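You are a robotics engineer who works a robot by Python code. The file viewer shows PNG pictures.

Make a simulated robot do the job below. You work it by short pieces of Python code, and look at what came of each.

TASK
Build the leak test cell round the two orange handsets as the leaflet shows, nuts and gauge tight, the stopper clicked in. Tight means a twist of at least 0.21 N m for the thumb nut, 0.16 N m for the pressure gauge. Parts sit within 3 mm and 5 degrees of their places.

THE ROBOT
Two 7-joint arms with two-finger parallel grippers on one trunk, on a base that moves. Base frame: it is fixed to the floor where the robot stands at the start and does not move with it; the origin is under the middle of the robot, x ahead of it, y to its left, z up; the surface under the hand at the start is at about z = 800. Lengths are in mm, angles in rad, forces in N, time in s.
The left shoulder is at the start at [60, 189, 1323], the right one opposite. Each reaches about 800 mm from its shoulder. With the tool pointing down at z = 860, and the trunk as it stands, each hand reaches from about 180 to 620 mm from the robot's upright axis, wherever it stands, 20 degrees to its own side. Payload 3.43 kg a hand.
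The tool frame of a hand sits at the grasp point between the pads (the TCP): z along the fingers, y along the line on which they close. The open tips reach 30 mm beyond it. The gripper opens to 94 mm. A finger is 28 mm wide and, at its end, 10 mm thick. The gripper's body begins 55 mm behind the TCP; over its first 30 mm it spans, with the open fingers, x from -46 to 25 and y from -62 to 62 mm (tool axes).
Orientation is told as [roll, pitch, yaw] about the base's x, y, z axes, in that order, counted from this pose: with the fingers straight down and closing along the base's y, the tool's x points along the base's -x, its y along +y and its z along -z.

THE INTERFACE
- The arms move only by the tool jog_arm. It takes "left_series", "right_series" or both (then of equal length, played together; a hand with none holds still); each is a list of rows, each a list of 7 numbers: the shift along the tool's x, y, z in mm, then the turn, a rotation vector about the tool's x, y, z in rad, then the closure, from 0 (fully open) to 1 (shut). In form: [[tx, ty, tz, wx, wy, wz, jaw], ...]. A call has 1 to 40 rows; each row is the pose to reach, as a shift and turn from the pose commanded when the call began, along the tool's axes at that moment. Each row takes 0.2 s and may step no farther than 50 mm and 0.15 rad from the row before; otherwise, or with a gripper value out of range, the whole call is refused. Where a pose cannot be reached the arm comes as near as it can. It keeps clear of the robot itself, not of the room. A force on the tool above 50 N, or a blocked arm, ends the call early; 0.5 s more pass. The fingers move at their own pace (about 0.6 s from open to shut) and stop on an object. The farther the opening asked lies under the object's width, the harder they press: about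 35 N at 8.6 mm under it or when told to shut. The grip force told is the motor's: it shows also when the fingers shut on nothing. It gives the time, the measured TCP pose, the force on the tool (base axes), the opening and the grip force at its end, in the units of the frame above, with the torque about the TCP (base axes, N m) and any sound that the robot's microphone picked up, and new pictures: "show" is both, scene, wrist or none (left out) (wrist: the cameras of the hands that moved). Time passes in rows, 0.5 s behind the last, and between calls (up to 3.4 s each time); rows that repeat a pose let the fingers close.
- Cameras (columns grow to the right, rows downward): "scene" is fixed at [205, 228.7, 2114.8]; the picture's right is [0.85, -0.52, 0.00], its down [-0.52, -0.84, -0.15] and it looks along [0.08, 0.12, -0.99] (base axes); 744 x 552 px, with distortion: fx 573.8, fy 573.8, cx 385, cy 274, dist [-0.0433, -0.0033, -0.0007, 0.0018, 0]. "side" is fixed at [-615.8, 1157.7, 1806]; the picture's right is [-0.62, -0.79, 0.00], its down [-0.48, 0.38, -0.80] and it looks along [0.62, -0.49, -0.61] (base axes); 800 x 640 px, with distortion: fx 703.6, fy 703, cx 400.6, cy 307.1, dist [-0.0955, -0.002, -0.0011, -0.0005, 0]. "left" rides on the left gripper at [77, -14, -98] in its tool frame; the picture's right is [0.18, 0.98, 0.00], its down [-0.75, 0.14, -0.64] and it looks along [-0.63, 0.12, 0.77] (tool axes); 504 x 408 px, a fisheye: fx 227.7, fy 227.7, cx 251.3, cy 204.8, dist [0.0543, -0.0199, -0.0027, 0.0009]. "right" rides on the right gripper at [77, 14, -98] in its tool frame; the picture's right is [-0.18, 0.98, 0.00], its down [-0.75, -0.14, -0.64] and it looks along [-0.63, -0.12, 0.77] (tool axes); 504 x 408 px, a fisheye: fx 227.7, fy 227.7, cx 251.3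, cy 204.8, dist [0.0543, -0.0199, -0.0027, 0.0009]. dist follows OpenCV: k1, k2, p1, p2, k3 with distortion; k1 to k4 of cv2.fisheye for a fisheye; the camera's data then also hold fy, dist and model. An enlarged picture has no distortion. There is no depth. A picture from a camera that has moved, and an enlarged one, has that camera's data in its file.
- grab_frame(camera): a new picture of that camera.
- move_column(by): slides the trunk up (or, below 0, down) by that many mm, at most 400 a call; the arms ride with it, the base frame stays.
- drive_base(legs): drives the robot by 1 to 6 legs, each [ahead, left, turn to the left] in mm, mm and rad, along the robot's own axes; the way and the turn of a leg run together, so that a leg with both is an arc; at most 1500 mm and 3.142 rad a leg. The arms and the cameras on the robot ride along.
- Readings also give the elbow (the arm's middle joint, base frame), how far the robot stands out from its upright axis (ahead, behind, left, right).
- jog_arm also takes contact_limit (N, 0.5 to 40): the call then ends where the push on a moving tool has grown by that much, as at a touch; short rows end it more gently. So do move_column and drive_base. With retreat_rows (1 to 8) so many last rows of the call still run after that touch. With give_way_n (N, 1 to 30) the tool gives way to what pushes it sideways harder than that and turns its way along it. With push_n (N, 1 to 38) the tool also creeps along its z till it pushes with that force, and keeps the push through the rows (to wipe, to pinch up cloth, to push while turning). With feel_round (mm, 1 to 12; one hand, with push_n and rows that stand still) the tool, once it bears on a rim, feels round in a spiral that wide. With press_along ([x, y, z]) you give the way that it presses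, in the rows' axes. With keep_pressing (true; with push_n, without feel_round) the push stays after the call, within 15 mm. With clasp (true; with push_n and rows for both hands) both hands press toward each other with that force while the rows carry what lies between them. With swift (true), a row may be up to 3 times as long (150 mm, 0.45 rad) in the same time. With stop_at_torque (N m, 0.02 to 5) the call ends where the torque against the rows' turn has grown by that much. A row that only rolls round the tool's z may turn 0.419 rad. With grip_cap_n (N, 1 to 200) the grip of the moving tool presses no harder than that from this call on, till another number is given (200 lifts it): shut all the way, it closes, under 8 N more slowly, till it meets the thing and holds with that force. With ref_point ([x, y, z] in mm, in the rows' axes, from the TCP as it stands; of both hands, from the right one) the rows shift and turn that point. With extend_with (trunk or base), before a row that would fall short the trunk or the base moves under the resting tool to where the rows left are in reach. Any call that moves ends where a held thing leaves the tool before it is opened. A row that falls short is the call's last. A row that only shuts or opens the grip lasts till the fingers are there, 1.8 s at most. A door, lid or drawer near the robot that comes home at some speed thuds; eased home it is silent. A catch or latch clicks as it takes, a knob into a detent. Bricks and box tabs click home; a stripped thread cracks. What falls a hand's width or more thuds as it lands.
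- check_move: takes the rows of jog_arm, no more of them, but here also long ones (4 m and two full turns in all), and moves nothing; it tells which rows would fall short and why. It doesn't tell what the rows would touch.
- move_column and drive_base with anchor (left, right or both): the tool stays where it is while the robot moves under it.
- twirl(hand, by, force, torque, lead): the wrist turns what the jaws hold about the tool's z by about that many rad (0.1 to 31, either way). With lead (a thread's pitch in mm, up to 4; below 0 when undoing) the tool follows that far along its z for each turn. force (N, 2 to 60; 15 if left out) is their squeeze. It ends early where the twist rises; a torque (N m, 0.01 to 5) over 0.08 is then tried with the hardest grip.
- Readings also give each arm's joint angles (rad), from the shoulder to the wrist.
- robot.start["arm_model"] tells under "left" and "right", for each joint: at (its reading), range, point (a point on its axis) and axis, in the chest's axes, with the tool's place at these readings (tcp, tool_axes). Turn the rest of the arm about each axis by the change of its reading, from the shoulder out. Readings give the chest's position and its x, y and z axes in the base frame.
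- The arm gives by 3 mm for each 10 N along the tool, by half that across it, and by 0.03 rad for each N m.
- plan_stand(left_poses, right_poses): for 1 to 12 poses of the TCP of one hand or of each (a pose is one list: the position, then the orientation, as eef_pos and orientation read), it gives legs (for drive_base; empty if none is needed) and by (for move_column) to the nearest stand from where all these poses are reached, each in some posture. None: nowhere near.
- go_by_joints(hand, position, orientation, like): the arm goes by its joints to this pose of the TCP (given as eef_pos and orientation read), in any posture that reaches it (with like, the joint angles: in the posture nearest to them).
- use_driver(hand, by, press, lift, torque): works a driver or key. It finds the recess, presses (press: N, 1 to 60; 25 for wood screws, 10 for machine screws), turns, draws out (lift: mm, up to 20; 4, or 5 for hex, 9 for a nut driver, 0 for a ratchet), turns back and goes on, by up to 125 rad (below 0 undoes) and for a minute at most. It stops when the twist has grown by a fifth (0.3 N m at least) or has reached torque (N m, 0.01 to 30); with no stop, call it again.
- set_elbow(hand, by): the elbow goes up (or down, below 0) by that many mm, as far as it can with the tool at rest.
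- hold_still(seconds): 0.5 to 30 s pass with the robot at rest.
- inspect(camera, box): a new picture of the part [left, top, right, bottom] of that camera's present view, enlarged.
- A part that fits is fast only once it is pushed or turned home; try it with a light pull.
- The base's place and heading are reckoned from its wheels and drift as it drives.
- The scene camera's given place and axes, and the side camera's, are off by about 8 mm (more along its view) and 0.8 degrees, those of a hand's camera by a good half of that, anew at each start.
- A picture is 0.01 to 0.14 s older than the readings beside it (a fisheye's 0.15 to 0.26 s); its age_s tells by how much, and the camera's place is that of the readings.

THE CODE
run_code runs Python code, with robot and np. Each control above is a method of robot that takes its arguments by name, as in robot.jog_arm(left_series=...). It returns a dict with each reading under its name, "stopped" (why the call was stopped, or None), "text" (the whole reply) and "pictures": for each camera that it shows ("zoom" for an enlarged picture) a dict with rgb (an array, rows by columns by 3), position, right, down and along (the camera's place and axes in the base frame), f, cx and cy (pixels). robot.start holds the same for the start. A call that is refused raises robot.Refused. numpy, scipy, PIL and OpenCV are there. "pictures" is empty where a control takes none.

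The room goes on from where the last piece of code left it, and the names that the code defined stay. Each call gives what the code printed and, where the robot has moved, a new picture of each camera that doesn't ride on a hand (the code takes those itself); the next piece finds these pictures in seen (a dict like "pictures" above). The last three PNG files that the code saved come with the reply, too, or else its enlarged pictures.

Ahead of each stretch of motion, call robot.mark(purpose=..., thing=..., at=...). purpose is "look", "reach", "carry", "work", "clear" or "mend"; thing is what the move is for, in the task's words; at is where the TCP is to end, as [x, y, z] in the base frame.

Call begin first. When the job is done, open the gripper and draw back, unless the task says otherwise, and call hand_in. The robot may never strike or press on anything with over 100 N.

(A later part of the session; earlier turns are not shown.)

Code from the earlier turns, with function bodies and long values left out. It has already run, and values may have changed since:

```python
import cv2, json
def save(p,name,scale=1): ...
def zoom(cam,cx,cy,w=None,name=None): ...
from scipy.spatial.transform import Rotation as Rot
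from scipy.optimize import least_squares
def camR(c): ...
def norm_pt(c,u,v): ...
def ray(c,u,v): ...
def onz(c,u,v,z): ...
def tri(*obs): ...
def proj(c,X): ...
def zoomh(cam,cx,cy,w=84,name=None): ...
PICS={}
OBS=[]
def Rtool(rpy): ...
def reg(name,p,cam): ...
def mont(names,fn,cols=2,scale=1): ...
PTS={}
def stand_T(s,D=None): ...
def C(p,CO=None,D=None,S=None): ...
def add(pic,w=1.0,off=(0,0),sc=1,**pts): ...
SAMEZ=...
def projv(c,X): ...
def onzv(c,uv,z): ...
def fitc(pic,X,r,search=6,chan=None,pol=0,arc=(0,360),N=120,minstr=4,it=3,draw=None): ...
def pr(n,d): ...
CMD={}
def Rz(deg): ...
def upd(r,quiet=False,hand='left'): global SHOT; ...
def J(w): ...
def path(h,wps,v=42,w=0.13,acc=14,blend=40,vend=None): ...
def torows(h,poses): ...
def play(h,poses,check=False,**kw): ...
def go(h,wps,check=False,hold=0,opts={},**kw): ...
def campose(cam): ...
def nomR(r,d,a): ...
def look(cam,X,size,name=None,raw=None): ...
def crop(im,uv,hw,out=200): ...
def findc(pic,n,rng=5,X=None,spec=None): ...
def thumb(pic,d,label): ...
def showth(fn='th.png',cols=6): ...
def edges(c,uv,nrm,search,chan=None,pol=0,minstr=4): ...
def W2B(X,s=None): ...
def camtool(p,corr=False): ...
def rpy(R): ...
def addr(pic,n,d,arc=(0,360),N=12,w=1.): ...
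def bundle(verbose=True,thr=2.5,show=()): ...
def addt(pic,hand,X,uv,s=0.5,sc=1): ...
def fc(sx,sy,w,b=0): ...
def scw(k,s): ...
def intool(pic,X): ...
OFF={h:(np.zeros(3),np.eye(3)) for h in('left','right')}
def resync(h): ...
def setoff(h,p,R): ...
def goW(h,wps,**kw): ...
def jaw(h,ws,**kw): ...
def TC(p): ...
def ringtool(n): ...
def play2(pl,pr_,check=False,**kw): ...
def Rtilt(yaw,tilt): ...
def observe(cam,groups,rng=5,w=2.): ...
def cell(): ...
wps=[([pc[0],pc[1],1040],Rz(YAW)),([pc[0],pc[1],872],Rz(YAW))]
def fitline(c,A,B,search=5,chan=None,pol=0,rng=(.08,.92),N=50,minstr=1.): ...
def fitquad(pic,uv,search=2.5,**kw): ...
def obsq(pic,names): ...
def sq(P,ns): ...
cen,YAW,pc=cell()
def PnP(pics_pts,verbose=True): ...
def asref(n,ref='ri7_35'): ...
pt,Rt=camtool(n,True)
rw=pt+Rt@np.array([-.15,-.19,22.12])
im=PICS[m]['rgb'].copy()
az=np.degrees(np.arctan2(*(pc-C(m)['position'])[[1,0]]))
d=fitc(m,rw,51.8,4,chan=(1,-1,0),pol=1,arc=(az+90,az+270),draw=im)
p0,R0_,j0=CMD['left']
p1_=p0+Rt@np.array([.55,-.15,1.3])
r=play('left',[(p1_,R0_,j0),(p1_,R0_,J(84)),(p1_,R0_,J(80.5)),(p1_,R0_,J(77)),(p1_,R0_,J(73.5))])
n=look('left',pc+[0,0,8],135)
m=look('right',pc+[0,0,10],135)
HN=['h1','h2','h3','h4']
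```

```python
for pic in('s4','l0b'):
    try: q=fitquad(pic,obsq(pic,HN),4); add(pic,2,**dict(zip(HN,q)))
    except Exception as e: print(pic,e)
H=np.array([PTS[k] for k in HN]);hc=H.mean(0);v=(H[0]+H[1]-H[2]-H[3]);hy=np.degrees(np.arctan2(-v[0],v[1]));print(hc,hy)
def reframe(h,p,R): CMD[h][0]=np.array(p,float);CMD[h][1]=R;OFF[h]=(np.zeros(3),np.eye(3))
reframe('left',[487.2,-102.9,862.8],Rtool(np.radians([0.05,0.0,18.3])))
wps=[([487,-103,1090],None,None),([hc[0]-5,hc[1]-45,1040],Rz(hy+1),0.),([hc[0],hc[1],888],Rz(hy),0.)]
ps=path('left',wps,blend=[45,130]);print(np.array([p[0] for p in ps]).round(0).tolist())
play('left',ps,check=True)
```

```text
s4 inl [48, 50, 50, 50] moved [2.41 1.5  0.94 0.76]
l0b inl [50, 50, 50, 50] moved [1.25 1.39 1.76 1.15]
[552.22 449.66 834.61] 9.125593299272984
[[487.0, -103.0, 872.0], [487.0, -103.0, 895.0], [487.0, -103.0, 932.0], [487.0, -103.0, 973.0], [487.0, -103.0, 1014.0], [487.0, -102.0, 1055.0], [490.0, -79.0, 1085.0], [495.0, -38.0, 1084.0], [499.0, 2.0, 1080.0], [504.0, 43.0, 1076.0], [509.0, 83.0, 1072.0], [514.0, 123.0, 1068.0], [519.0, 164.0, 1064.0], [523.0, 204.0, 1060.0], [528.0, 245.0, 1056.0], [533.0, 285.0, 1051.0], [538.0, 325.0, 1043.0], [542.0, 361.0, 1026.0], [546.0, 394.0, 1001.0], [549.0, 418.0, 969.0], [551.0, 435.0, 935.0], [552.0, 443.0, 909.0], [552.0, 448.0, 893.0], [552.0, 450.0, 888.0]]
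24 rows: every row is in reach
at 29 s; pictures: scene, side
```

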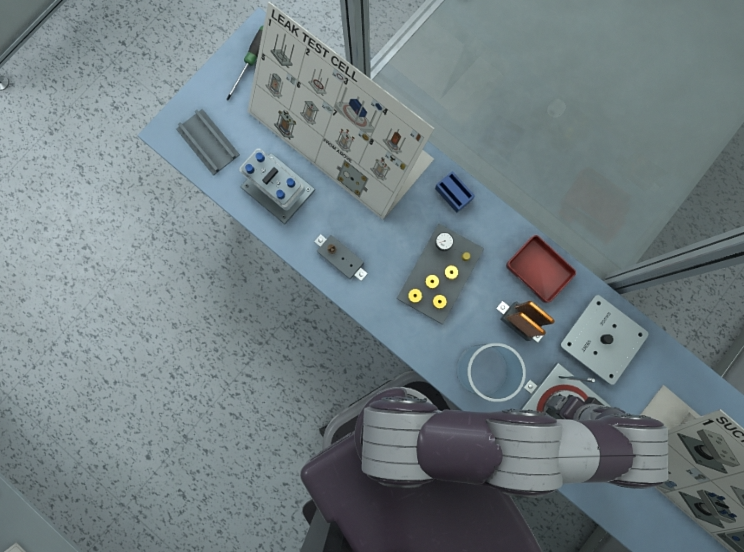

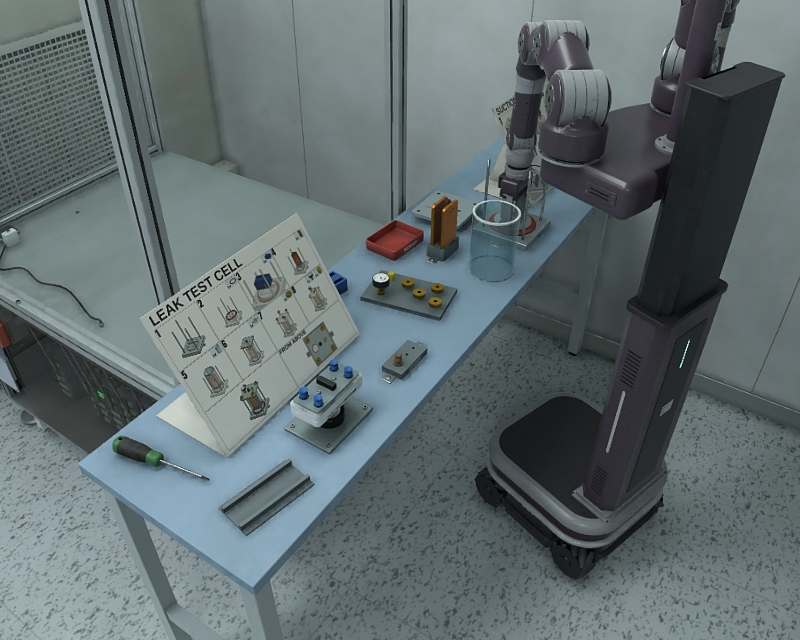

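```python
robot.mark(purpose='reach',thing='blue handset holder',at=[float(hc[0]),float(hc[1]),848])
r=play('left',ps)
pL=campose('left');n=look('left',[PTS[k] for k in HN],20);print(n)
q=fitquad(n,projv(C(n),[PTS[k] for k in HN]),12,chan=(-1,0,1),minstr=.5);q=fitquad(n,q,3)
im=PICS[n]['rgb'].copy()
for p in q: cv2.circle(im,tuple(int(round(x)) for x in p),1,(0,255,0),-1)
mont([pL['rgb'],im],'a.png',2,1.5)
observe('left',[['g'],['n1','n2','n3','n4']],5);showth()
```

```text
t=35.2 stopped: None | pos [554.7, 448.1, 886.6] rpy(deg) [-0.17  0.23  8.94] F [0.5, 0.9, 0.3] T [0.01, 0.03, 0.02] w 91.1 gf 0.0 q [0.723, 1.494, 0.155, 0.829, 0.003, 0.665, -0.564] chest [111.8, -74.2, 1319.7]
    {"left joints allow a turn about the tool's z of": [2.443, -3.491]}
   read-cmd [ 2.48 -1.56 -1.4 ] mrad [-3.59  3.48 -3.27]
le11_43
le11_43 inl [43, 50, 50, 26] moved [7.65 7.81 7.1  9.22]
le11_43 inl [50, 50, 50, 30] moved [0.23 0.34 1.09 2.9 ]
le11_44 g [ 1.09 -1.02] D 36.01 n 61 mad 0.01 SKIP
le11_45 n1 [-0.9   0.47] D 8.40 n 0 mad nan SKIP
le11_45 n2 [-0.01 -0.61] D 8.40 n 0 mad nan SKIP
le11_45 n3 [ 0.02 -0.21] D 8.40 n 0 mad nan SKIP
le11_45 n4 [ 0.03 -0.09] D 8.40 n 0 mad nan SKIP
at 35 s; pictures: scene, side, a.png, th.png
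```

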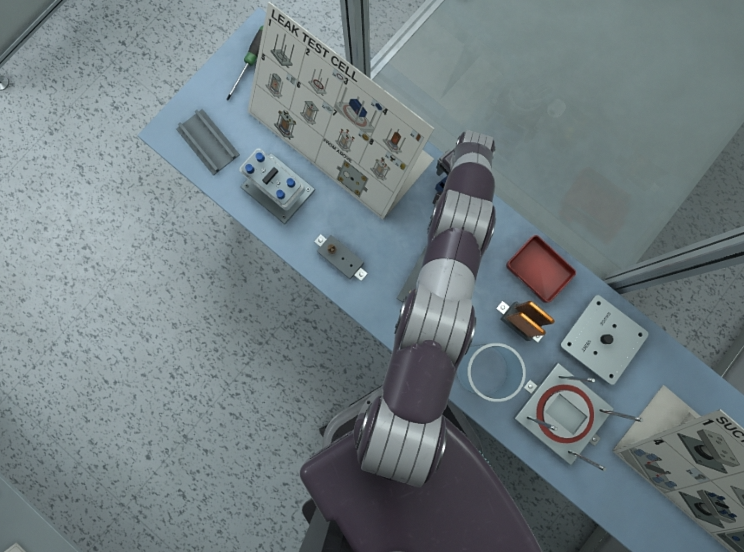

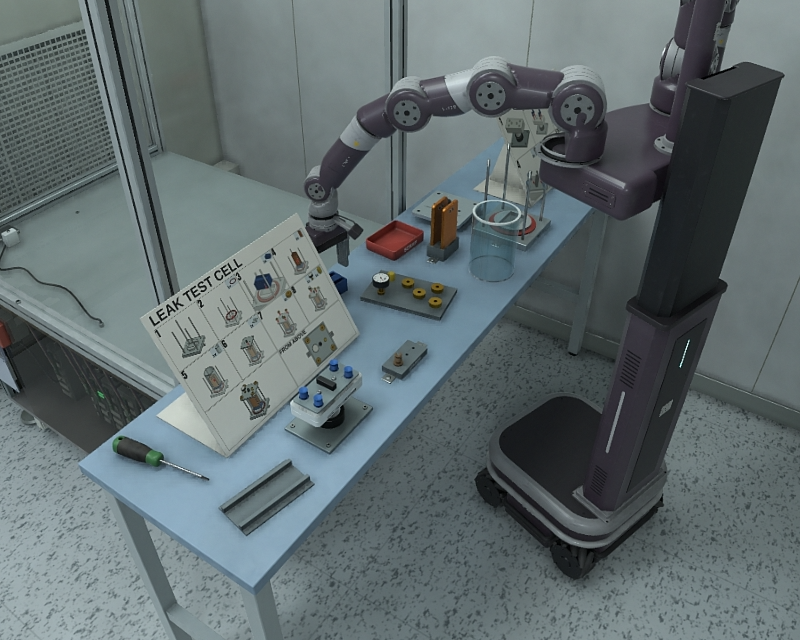

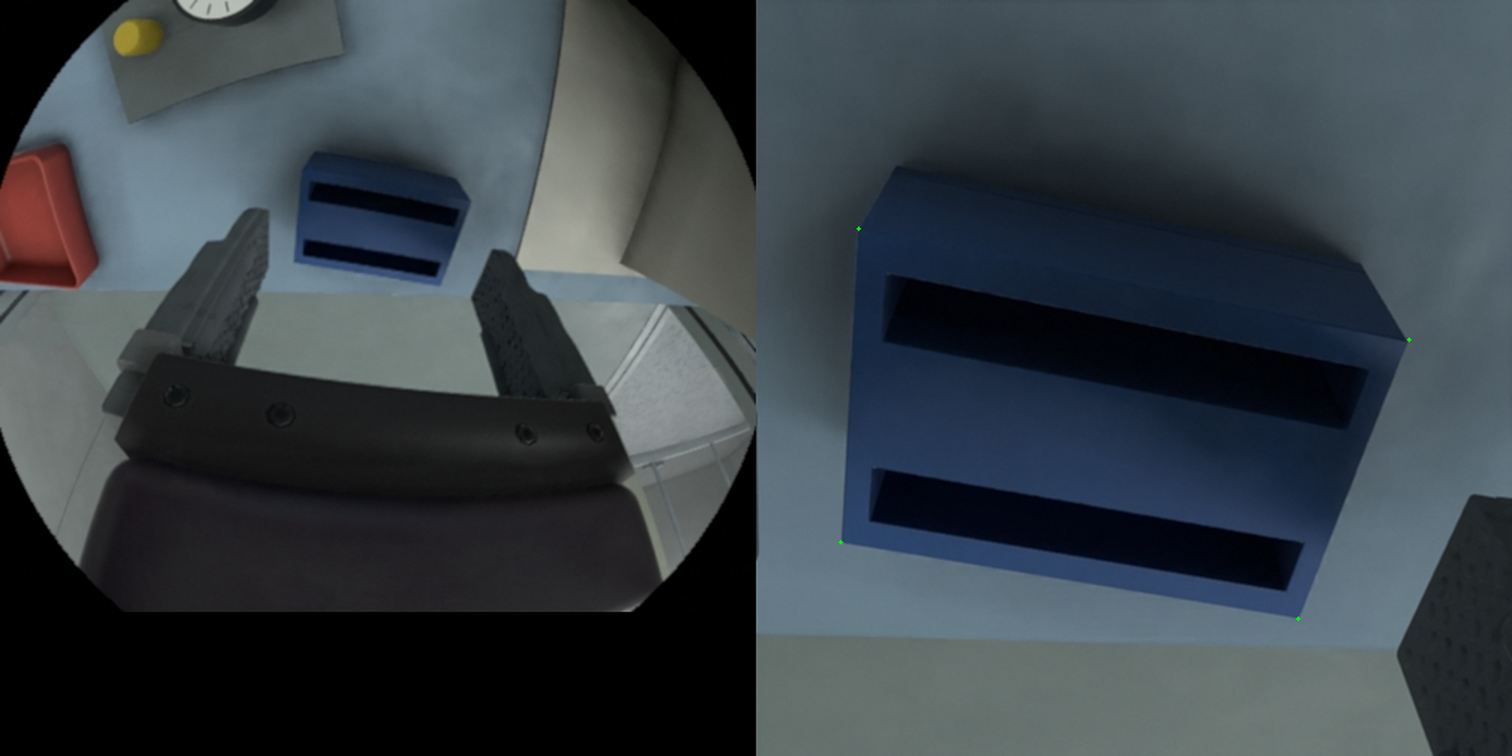

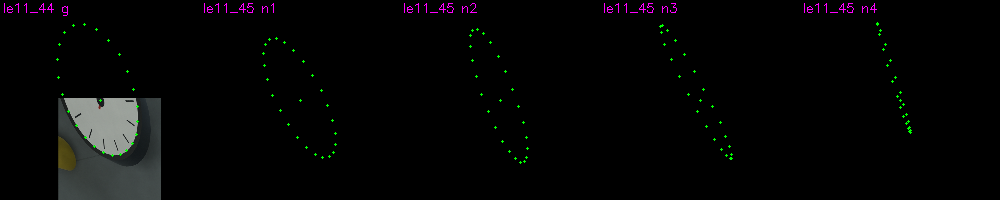

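```python
AN=['a1','a2','a3','a4'];BN=['b1','b2','b3','b4']
add('le11_43',2,h2=q[1],h3=q[2],h1=((1407-756+.5)/1.5-.5,342.5/1.5-.5))
for pic,A_,B_ in[('le11_43',(np.array([(1368,370),(1345,430),(883,342),(886,274)])-[756,0])/1.5,(np.array([(1303,543),(1286,591),(869,521),(872,467)])-[756,0])/1.5),
  ('s4',[(276,231),(296,215),(415,349),(395,365)],[(334,182),(354,166),(473,299),(453,316)]),
  ('l0b',[(370,314),(368,332),(216,328),(216,310)],[(365,368),(364,384),(215,381),(215,365)])]:
    add(pic,2,**dict(zip(AN,fitquad(pic,np.array(A_,float),3))));add(pic,2,**dict(zip(BN,fitquad(pic,np.array(B_,float),3))))
SAMEZ[2]=HN+AN+BN
OBS[:]=[o for o in OBS if not(o[0]=='r0c' and o[1] in HN)]
bundle(False,show=HN)
H=np.array([PTS[k] for k in HN+AN+BN]);hc=H.mean(0);v=(H[0::4]+H[1::4]-H[2::4]-H[3::4]).sum(0);hy=np.degrees(np.arctan2(-v[0],v[1]));print(hc,hy)
def Ry(d): return Rot.from_euler('z',d,degrees=True).as_matrix()
HL=(H-hc)@Ry(hy);print(HL)
setoff('left',*camtool('le11_43',True));print(intool('le11_43',hc))
o,d=ray(C('s4'),381,402);X=PTS['h4'];t=((X-o)[:2]@d[:2])/(d[:2]@d[:2]);print('bottom',o+t*d)
o,d=ray(C('le11_43'),(1360-756)/1.5,264/1.5);X=PTS['h1'];t=((X-o)[:2]@d[:2])/(d[:2]@d[:2]);print('bottom',o+t*d)
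```

```text
le11_43 inl [50, 50, 43, 50] moved [1.03 0.75 1.78 1.05]
le11_43 inl [50, 50, 50, 50] moved [0.66 0.54 0.77 0.61]
s4 inl [50, 50, 50, 50] moved [0.91 1.68 0.14 0.76]
s4 inl [50, 50, 50, 50] moved [0.62 1.5  0.39 1.26]
l0b inl [50, 50, 50, 50] moved [0.18 0.68 0.74 0.48]
l0b inl [50, 50, 50, 50] moved [0.97 1.89 1.21 1.63]
rms px 0.45 dia {'ring': np.float64(127.9), 'ring|in': np.float64(103.42), 'tube': np.float64(114.4)}
  out ('d1', 'Ct') [ 0.49 -2.45]
left [-2.09  0.4   7.01  8.24  8.63 -0.52] +- [0.09 0.25 0.5  1.01 0.7  0.54] stand [ 0.81  0.95 -0.07  0.1  -0.07  7.07]
h1 [521.9  484.32 833.91] +- [0.67 0.64 0.68]
h2 [570.84 491.96 833.92] +- [0.69 0.67 0.68]
h3 [582.83 415.07 833.93] +- [0.66 0.65 0.68]
h4 [533.74 407.65 833.92] +- [0.65 0.63 0.68]
[552.31 449.77 833.93] 8.861878643510062
[[-24.73  38.82  -0.02]
 [ 24.8   38.83  -0.01]
 [ 24.81 -38.99  -0.  ]
 [-24.84 -38.76  -0.  ]
 [-19.84  34.9    0.01]
 [-10.12  34.84   0.01]
 [-10.1  -34.84  -0.01]
 [-19.81 -34.82   0.01]
 [ 10.09  34.89   0.01]
 [ 19.8   34.82   0.  ]
 [ 19.84 -34.82  -0.  ]
 [ 10.11 -34.87   0.01]]
true [551.88 449.81 887.19] [-0.18  0.05  9.33] off [-0.35  0.15 -0.81] [-3.27  0.38  3.53]
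[-0.47  0.06 53.26]
bottom [533.75 407.64 800.48]
bottom [522.   484.26 799.68]
at 35 s; pictures: none, as the robot has not moved
```

```python
dp,dR=OFF['left']
ps=path('left',[(hc+[0,0,13]-dp,dR.T@Rz(hy))],v=20,acc=8); e=ps[-1]
ps+=[(e[0],e[1],J(w)) for w in(84,78,70,70,70)]
r=play('left',ps)
def fitbody(pic,groups,local,T0,cam=TC,search=8,prior=(5,5,5,20,20,20),kw={}):
    """pose (p,R) of a rigid thing from quads; local: list of 4x3; in the frame of cam(pic)"""
    c=cam(pic);p0,R0_=T0;uvs=[]
    for L_ in local:
        q=fitquad(pic,projv(c,p0+L_@R0_.T),search,**kw);uvs.append(fitquad(pic,q,2.5,**kw))
    L_=np.concatenate(local);uv=np.concatenate(uvs)
    def f(x): return np.r_[((projv(c,p0+x[:3]+L_@(Rot.from_rotvec(x[3:]*1e-3).as_matrix()@R0_).T)-uv)*3).ravel(),x/np.array(prior)]
    s=least_squares(f,np.zeros(6),loss='soft_l1',f_scale=2);print('fit',s.x,'rms px',(s.fun[:-6].std()/3).round(2))
    return p0+s.x[:3],Rot.from_rotvec(s.x[3:]*1e-3).as_matrix()@R0_,uv
n=look('left',[PTS[k] for k in HN],20)
FL=np.diag([-1.,1,-1])
hp,hR,uv=fitbody(n,None,[HL[4:8],HL[8:]],(np.array([0,0,13.]),FL))
save(PICS[n],'a.png',2)
```

```text
t=37.3 stopped: None | pos [557.1, 448.7, 863.1] rpy(deg) [-1.89 -0.46  7.96] F [-0.6, -0.5, 33.8] T [-1.34, 0.06, -0.08] w 69.9 gf 0.6 q [0.735, 1.663, 0.079, 0.67, 0.047, 0.745, -0.623] chest [108.1, -77.0, 1319.1]
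    {'left_mean force': [-1.71, -0.06, 33.36], 'right_mean force': [0.12, 0.15, 0.21], "left joints allow a turn about the tool's z of": [2.443, -3.491]}
   read-cmd [ 4.44 -0.92 15.36] mrad [-34.76 -12.28 -12.3 ]
le12_46 inl [22, 19, 22, 27] moved [0.97 4.47 7.47 5.37]
le12_46 inl [23, 16, 23, 23] moved [0.39 0.82 0.28 0.47]
le12_46 inl [6, 5, 23, 21] moved [0.41 1.84 3.58 3.61]
le12_46 inl [6, 6, 26, 21] moved [0.05 0.41 1.33 0.05]
fit [ -0.01  -0.02   0.    -0.43 -16.3    6.45] rms px 2.44
at 37 s; pictures: scene, side, a.png
```

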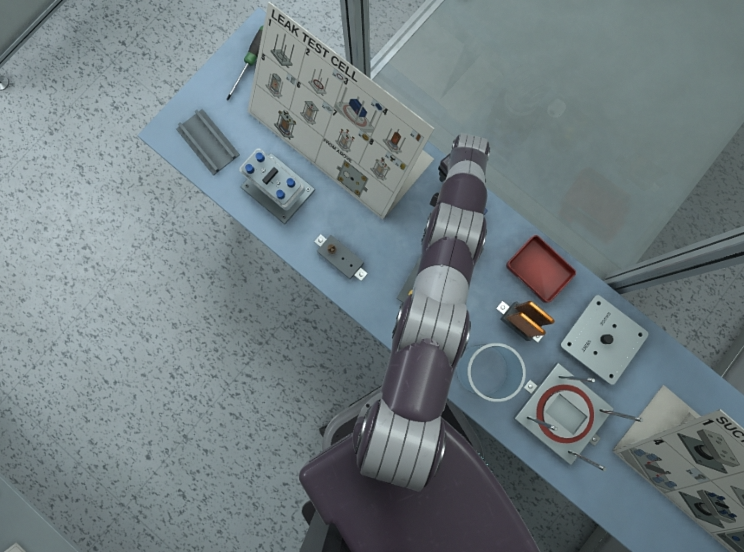

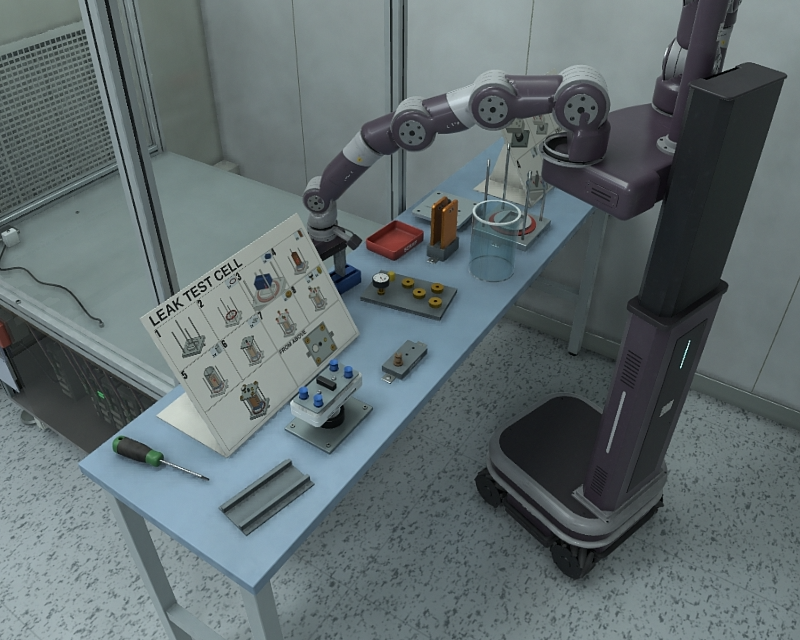

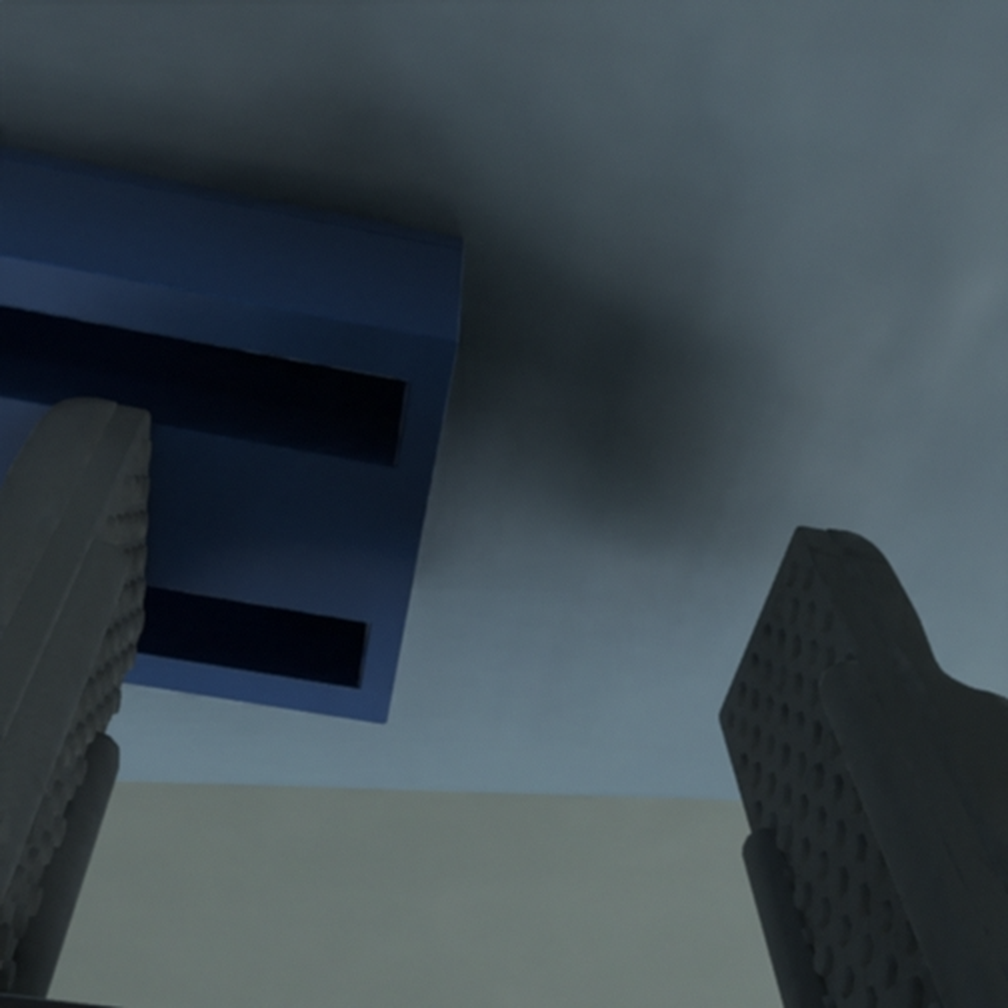

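```python
print(r['text'][:400])
a1=onz(C(n),407/2,379/2,hc[2]);b2=onz(C(n),361/2,688/2,hc[2]);print(a1-PTS['a1'],b2-PTS['b2'])
sh=(a1-PTS['a1']+b2-PTS['b2'])/2
pL=campose('left');m=look('side',hc+sh,130);mont([pL['rgb'],m],'a.png',2,1.)
```

```text
clock: 37.3
left_eef_pos: [557.1, 448.7, 863.1]
left_orientation: [-0.033, -0.008, 0.139]
left_wrist_force: [-0.6, -0.5, 33.8]
left_mean force: [-1.71, -0.06, 33.36]
left_ft_torque: [-1.34, 0.06, -0.08]
left_grip_width: 69.9
left_grasp_force: 0.6
left_joint angles: [0.735, 1.663, 0.079, 0.67, 0.047, 0.745, -0.623]
left_elbow: [402.7, 319.3, 1241.3]
right_eef_pos: [316.4, -372.1, 1034.4]
right_orie
[  3.89 -45.96  -0.01] [  3.9  -45.15  -0.  ]
at 37 s; pictures: a.png
```

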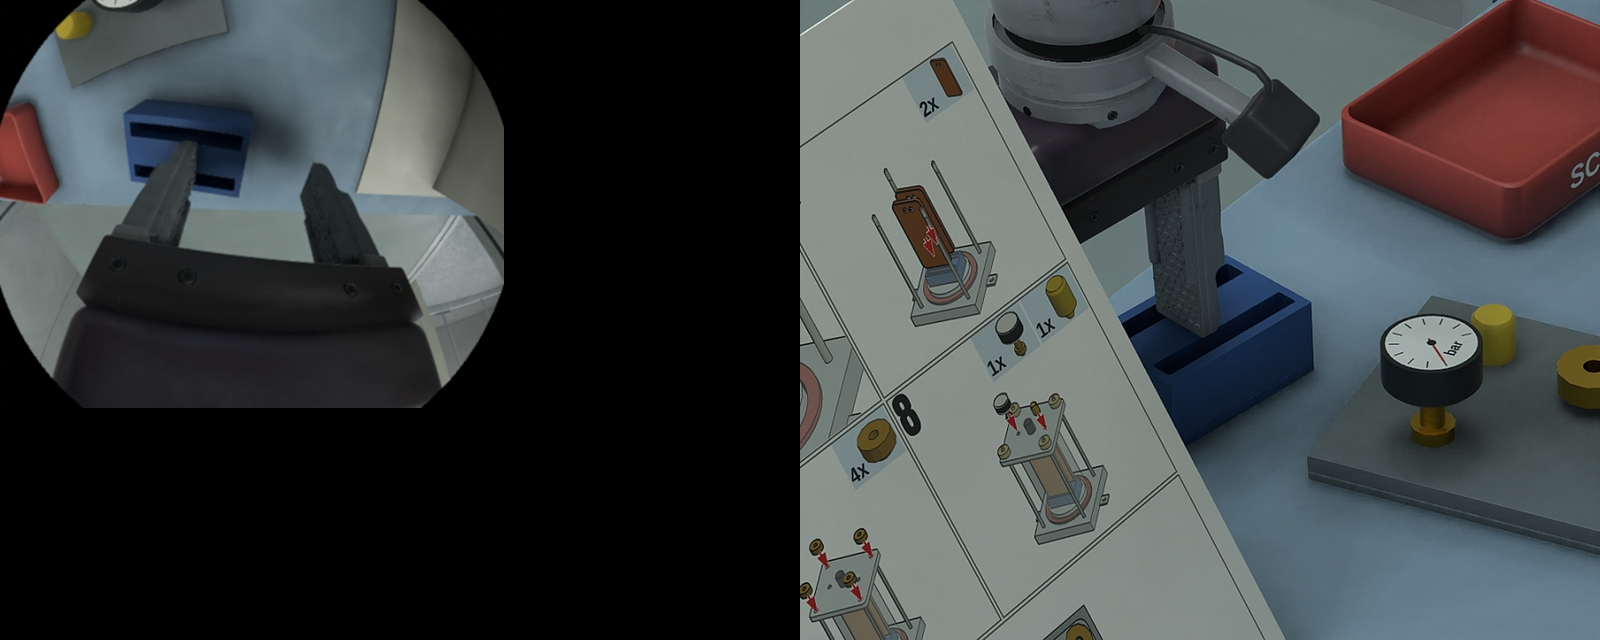

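```python
hc2=hc+sh
robot.mark(purpose='mend',thing='blue handset holder',at=[float(hc2[0]),float(hc2[1]),847])
c0=CMD['left'][0].copy()
r=go('left',[([c0[0],c0[1],880],None,None),(np.r_[hc2[:2],878]-dp,dR.T@Rz(hy+.5),0.)],v=20,acc=9,blend=10,hold=1)
n=look('left',hc2+HL[:4]@Ry(hy).T,20)
hp,hR,uv=fitbody(n,None,[HL[4:8],HL[8:]],(hc2,Ry(hy)),cam=C,search=12)
def mark(n,uv,im=None):
    im=PICS[n]['rgb'].copy() if im is None else im
    for p in uv: cv2.circle(im,tuple(int(round(x)) for x in p),1,(0,255,0),-1)
    return im
save(mark(n,uv),'a.png',2);print(hp,Rot.from_matrix(hR).as_euler('xyz',degrees=True));a,b=camtool(n,True);print(a,rpy(b),intool(n,hp))
```

```text
t=39.3 stopped: None | pos [557.8, 400.6, 876.8] rpy(deg) [ 0.06 -0.06  8.94] F [0.4, -0.2, 0.4] T [0.0, 0.01, 0.01] w 92.9 gf 0.1 q [0.644, 1.407, 0.25, 0.946, 0.002, 0.536, -0.483] chest [111.3, -72.6, 1319.6]
    {"left joints allow a turn about the tool's z of": [2.443, -3.491]}
   read-cmd [ 1.24 -3.47 -2.01] mrad [-2.12 -0.44 -3.87]
le13_48 inl [50, 50, 26, 50] moved [ 6.08  6.45  8.38 10.22]
le13_48 inl [50, 50, 39, 50] moved [0.02 0.04 0.18 0.06]
le13_48 inl [50, 50, 48, 50] moved [8.68 8.05 7.39 7.69]
le13_48 inl [50, 50, 46, 50] moved [0.04 0.03 0.04 0.02]
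fit [ -1.93  -1.29   4.72 -47.22  76.27 -12.67] rms px 2.73
[554.28 402.93 838.64] [-2.03  4.72  8.05]
[556.13 402.27 876.69] [-0.06 -0.17  9.33] [ 1.83  0.99 38.04]
at 39 s; pictures: scene, side, a.png
```

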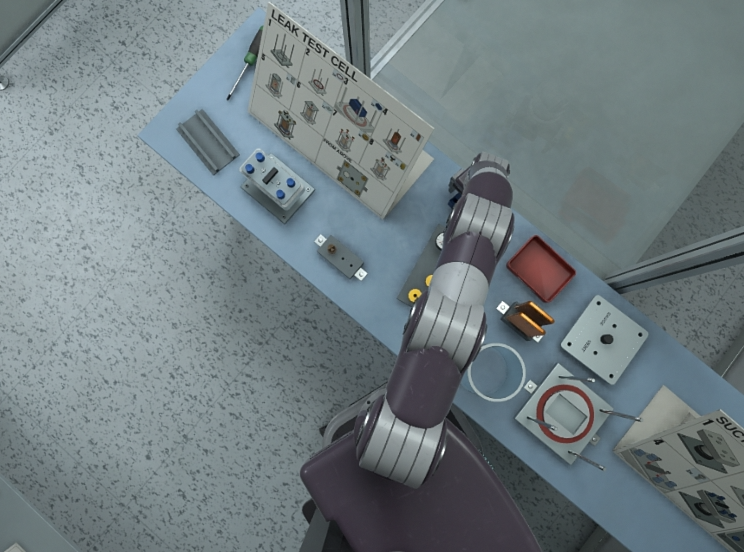

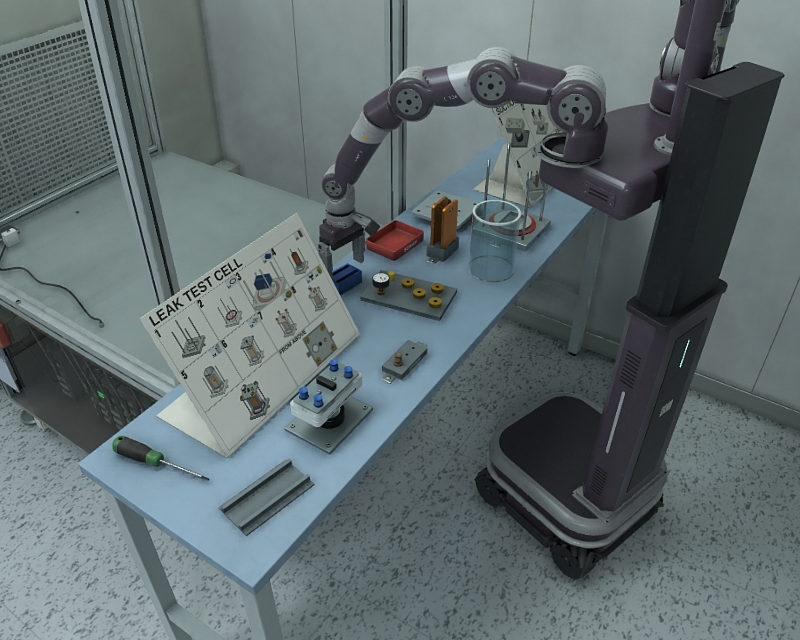

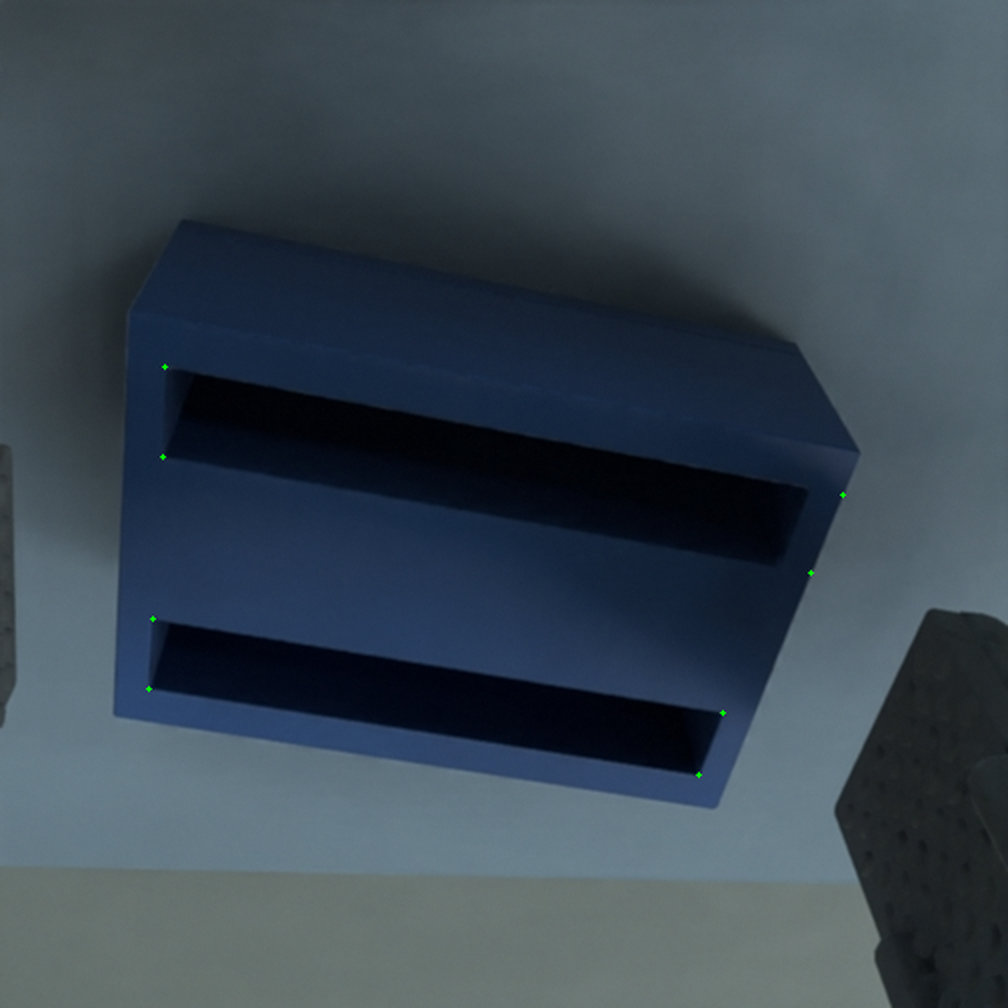

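```python
BK=dict(chan=(-1,0,1.),pol=1,minstr=.3)
hp,hR,uv=fitbody(n,None,[HL[4:8],HL[8:]],(hc2,Ry(hy)),cam=C,search=12,prior=(5,5,1,3,3,50),kw=BK)
hy2=Rot.from_matrix(hR).as_euler('xyz',degrees=True)[2];print(hp,hy2,intool(n,hp))
setoff('left',*camtool(n,True))
if np.linalg.norm(intool(n,hp)[:2])<4:
    r=goW('left',[(hp+[0,0,13],Rz(hy2))],v=12,acc=8,opts=dict(contact_limit=6))
    n=look('left',hp+HL[:4]@Ry(hy).T,30);save(PICS[n],'a.png',2)
    hpt,hRt,uv=fitbody(n,None,[HL[4:8],HL[8:]],(np.array([0,0,13.]),FL),kw=BK)
    if not r['stopped'] and np.linalg.norm(hpt-[0,0,13])<3:
        r=jaw('left',[85,78,70,70,70])
```

```text
le13_48 inl [41, 48, 50, 50] moved [10.34 11.19  8.35  9.95]
le13_48 inl [39, 50, 50, 50] moved [0.35 0.32 0.08 0.08]
le13_48 inl [50, 50, 50, 50] moved [8.98 8.18 7.08 7.23]
le13_48 inl [50, 50, 50, 50] moved [0.11 0.09 0.02 0.07]
fit [ 1.14 -1.74 -0.97 -0.22 -2.33  5.57] rms px 0.51
[557.36 402.48 832.95] 9.180832014962439 [-1.12  0.05 43.74]
true [556.13 402.27 876.69] [-0.06 -0.17  9.33] off [-0.43 -1.8  -2.13] [-3.75 -2.67  2.98]
t=41.0 stopped: None | pos [559.4, 400.7, 846.4] rpy(deg) [-0.17  0.11  8.42] F [0.5, 0.8, 0.6] T [-0.02, -0.02, 0.0] w 92.9 gf 0.1 q [0.644, 1.538, 0.208, 0.834, 0.002, 0.564, -0.492] chest [111.3, -72.6, 1319.6]
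    {"left joints allow a turn about the tool's z of": [2.443, -3.491]}
   read-cmd [ 1.62 -3.58 -1.68] mrad [ -7.04  -1.12 -10.25]
le14_49 inl [39, 47, 48, 50] moved [3.71 2.81 0.91 0.08]
le14_49 inl [37, 46, 49, 50] moved [0.07 0.14 0.04 0.03]
le14_49 inl [50, 50, 50, 50] moved [2.56 2.56 1.08 0.89]
le14_49 inl [50, 50, 50, 50] moved [0.01 0.01 0.05 0.05]
fit [-0.66 -0.29  1.22 -2.19 -7.34  0.39] rms px 0.25
t=42.5 stopped: None | pos [558.9, 400.3, 846.5] rpy(deg) [-0.06  0.23  8.42] F [0.6, -0.3, -0.8] T [0.01, -0.02, -0.01] w 77.8 gf 34.7 q [0.642, 1.536, 0.209, 0.836, 0.0, 0.562, -0.489] chest [111.3, -72.7, 1319.6]
    {'left_mean force': [0.36, 0.01, 0.08], 'right_mean force': [0.07, 0.02, -0.13], "left joints allow a turn about the tool's z of": [2.443, -3.491]}
   read-cmd [ 1.12 -3.98 -1.58] mrad [ -5.36   1.16 -10.24]
at 43 s; pictures: scene, side, a.png
```

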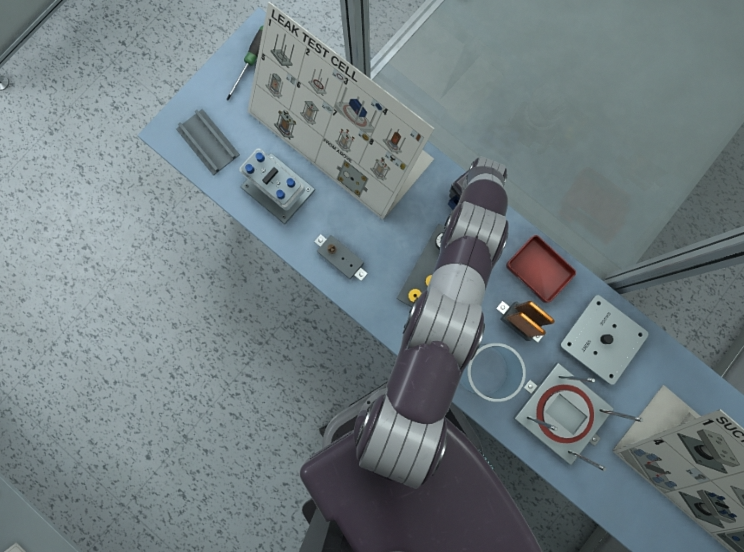

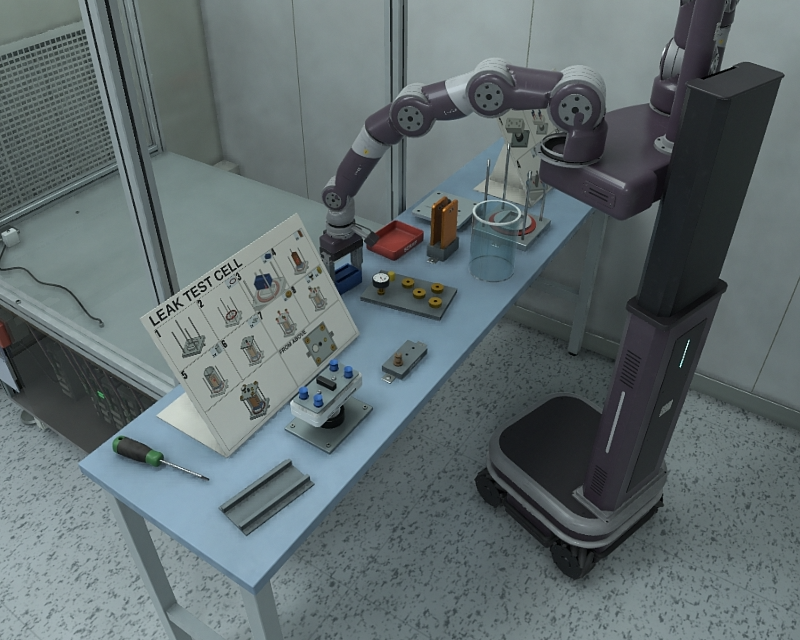

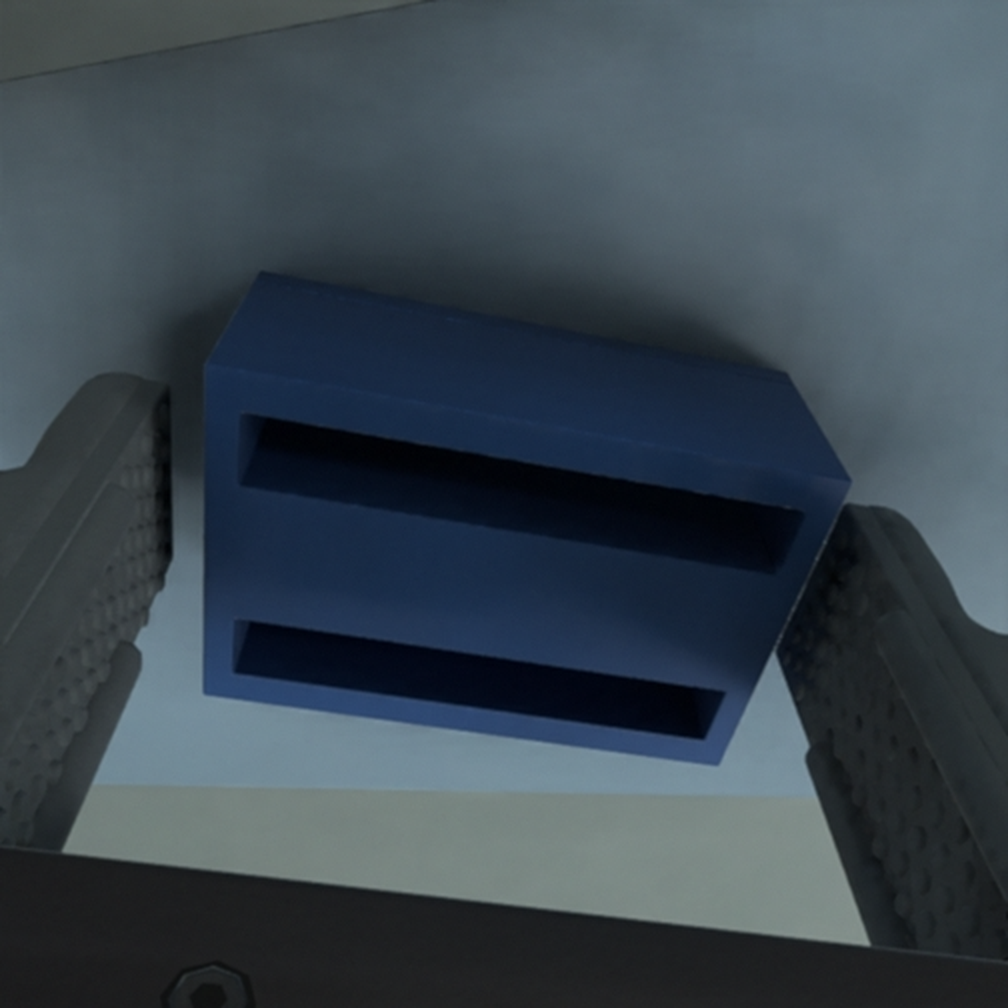

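```python
cen,YAW,pc=cell()
robot.mark(purpose='carry',thing='blue handset holder',at=[486,-104,868])
OFF['left']=(np.zeros(3),np.eye(3))
c0=CMD['left'][0].copy()
wps=[(c0+[0,0,140],None),([520,130,1080],Rz(14)),([pc[0]-.6,pc[1],1095],Rz(YAW)),([pc[0]-.6,pc[1],889],Rz(YAW))]
ps=path('left',wps,blend=[100,100,40]);print(np.array([p[0] for p in ps]).round(0).tolist())
r=play('left',ps)
pL=campose('left');n=look('left',[pc,pc+[0,0,40]],130);m=look('right',pc+[0,0,15],135);mont([n,PICS[m]['rgb'][::-1,::-1]],'a.png',2,1.5);save(pL,'b.png',2);print(n,m)
hpt,hRt,uv=fitbody(n,None,[HL[4:8],HL[8:]],(hpt,FL),kw=BK,search=5);print(hpt)
```

```text
[[558.0, 404.0, 858.0], [558.0, 404.0, 882.0], [557.0, 402.0, 919.0], [556.0, 388.0, 959.0], [552.0, 362.0, 991.0], [547.0, 327.0, 1013.0], [542.0, 288.0, 1027.0], [536.0, 249.0, 1040.0], [531.0, 209.0, 1053.0], [525.0, 169.0, 1065.0], [520.0, 129.0, 1074.0], [514.0, 88.0, 1081.0], [508.0, 47.0, 1085.0], [502.0, 5.0, 1088.0], [496.0, -36.0, 1091.0], [490.0, -78.0, 1092.0], [486.0, -102.0, 1062.0], [486.0, -103.0, 1020.0], [486.0, -103.0, 978.0], [486.0, -103.0, 939.0], [486.0, -103.0, 911.0], [486.0, -103.0, 895.0], [486.0, -103.0, 889.0]]
t=48.1 stopped: None | pos [484.6, -104.7, 887.2] rpy(deg) [-0.06 -0.17 17.76] F [0.0, -0.4, -1.9] T [0.0, -0.03, -0.02] w 77.8 gf 34.6 q [-0.6, 1.072, 0.548, 1.337, -0.01, 0.18, 0.927] chest [110.0, -75.5, 1317.9]
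    {"left joints allow a turn about the tool's z of": [3.84, -2.094]}
   read-cmd [-1.55 -2.05 -1.8 ] mrad [-0.02 -3.16 -8.79]
le16_50 ri16_51
le16_50 inl [45, 41, 31, 50] moved [1.62 2.36 6.43 2.06]
le16_50 inl [45, 37, 27, 50] moved [0.04 0.12 0.14 0.11]
le16_50 inl [50, 50, 48, 50] moved [2.23 2.47 2.64 2.7 ]
le16_50 inl [50, 50, 50, 50] moved [0.1  0.1  0.35 0.41]
fit [-0.01  0.24 -1.    3.6  -7.09 -2.81] rms px 1.45
[-0.67 -0.05 13.22]
at 48 s; pictures: scene, side, a.png, b.png
```

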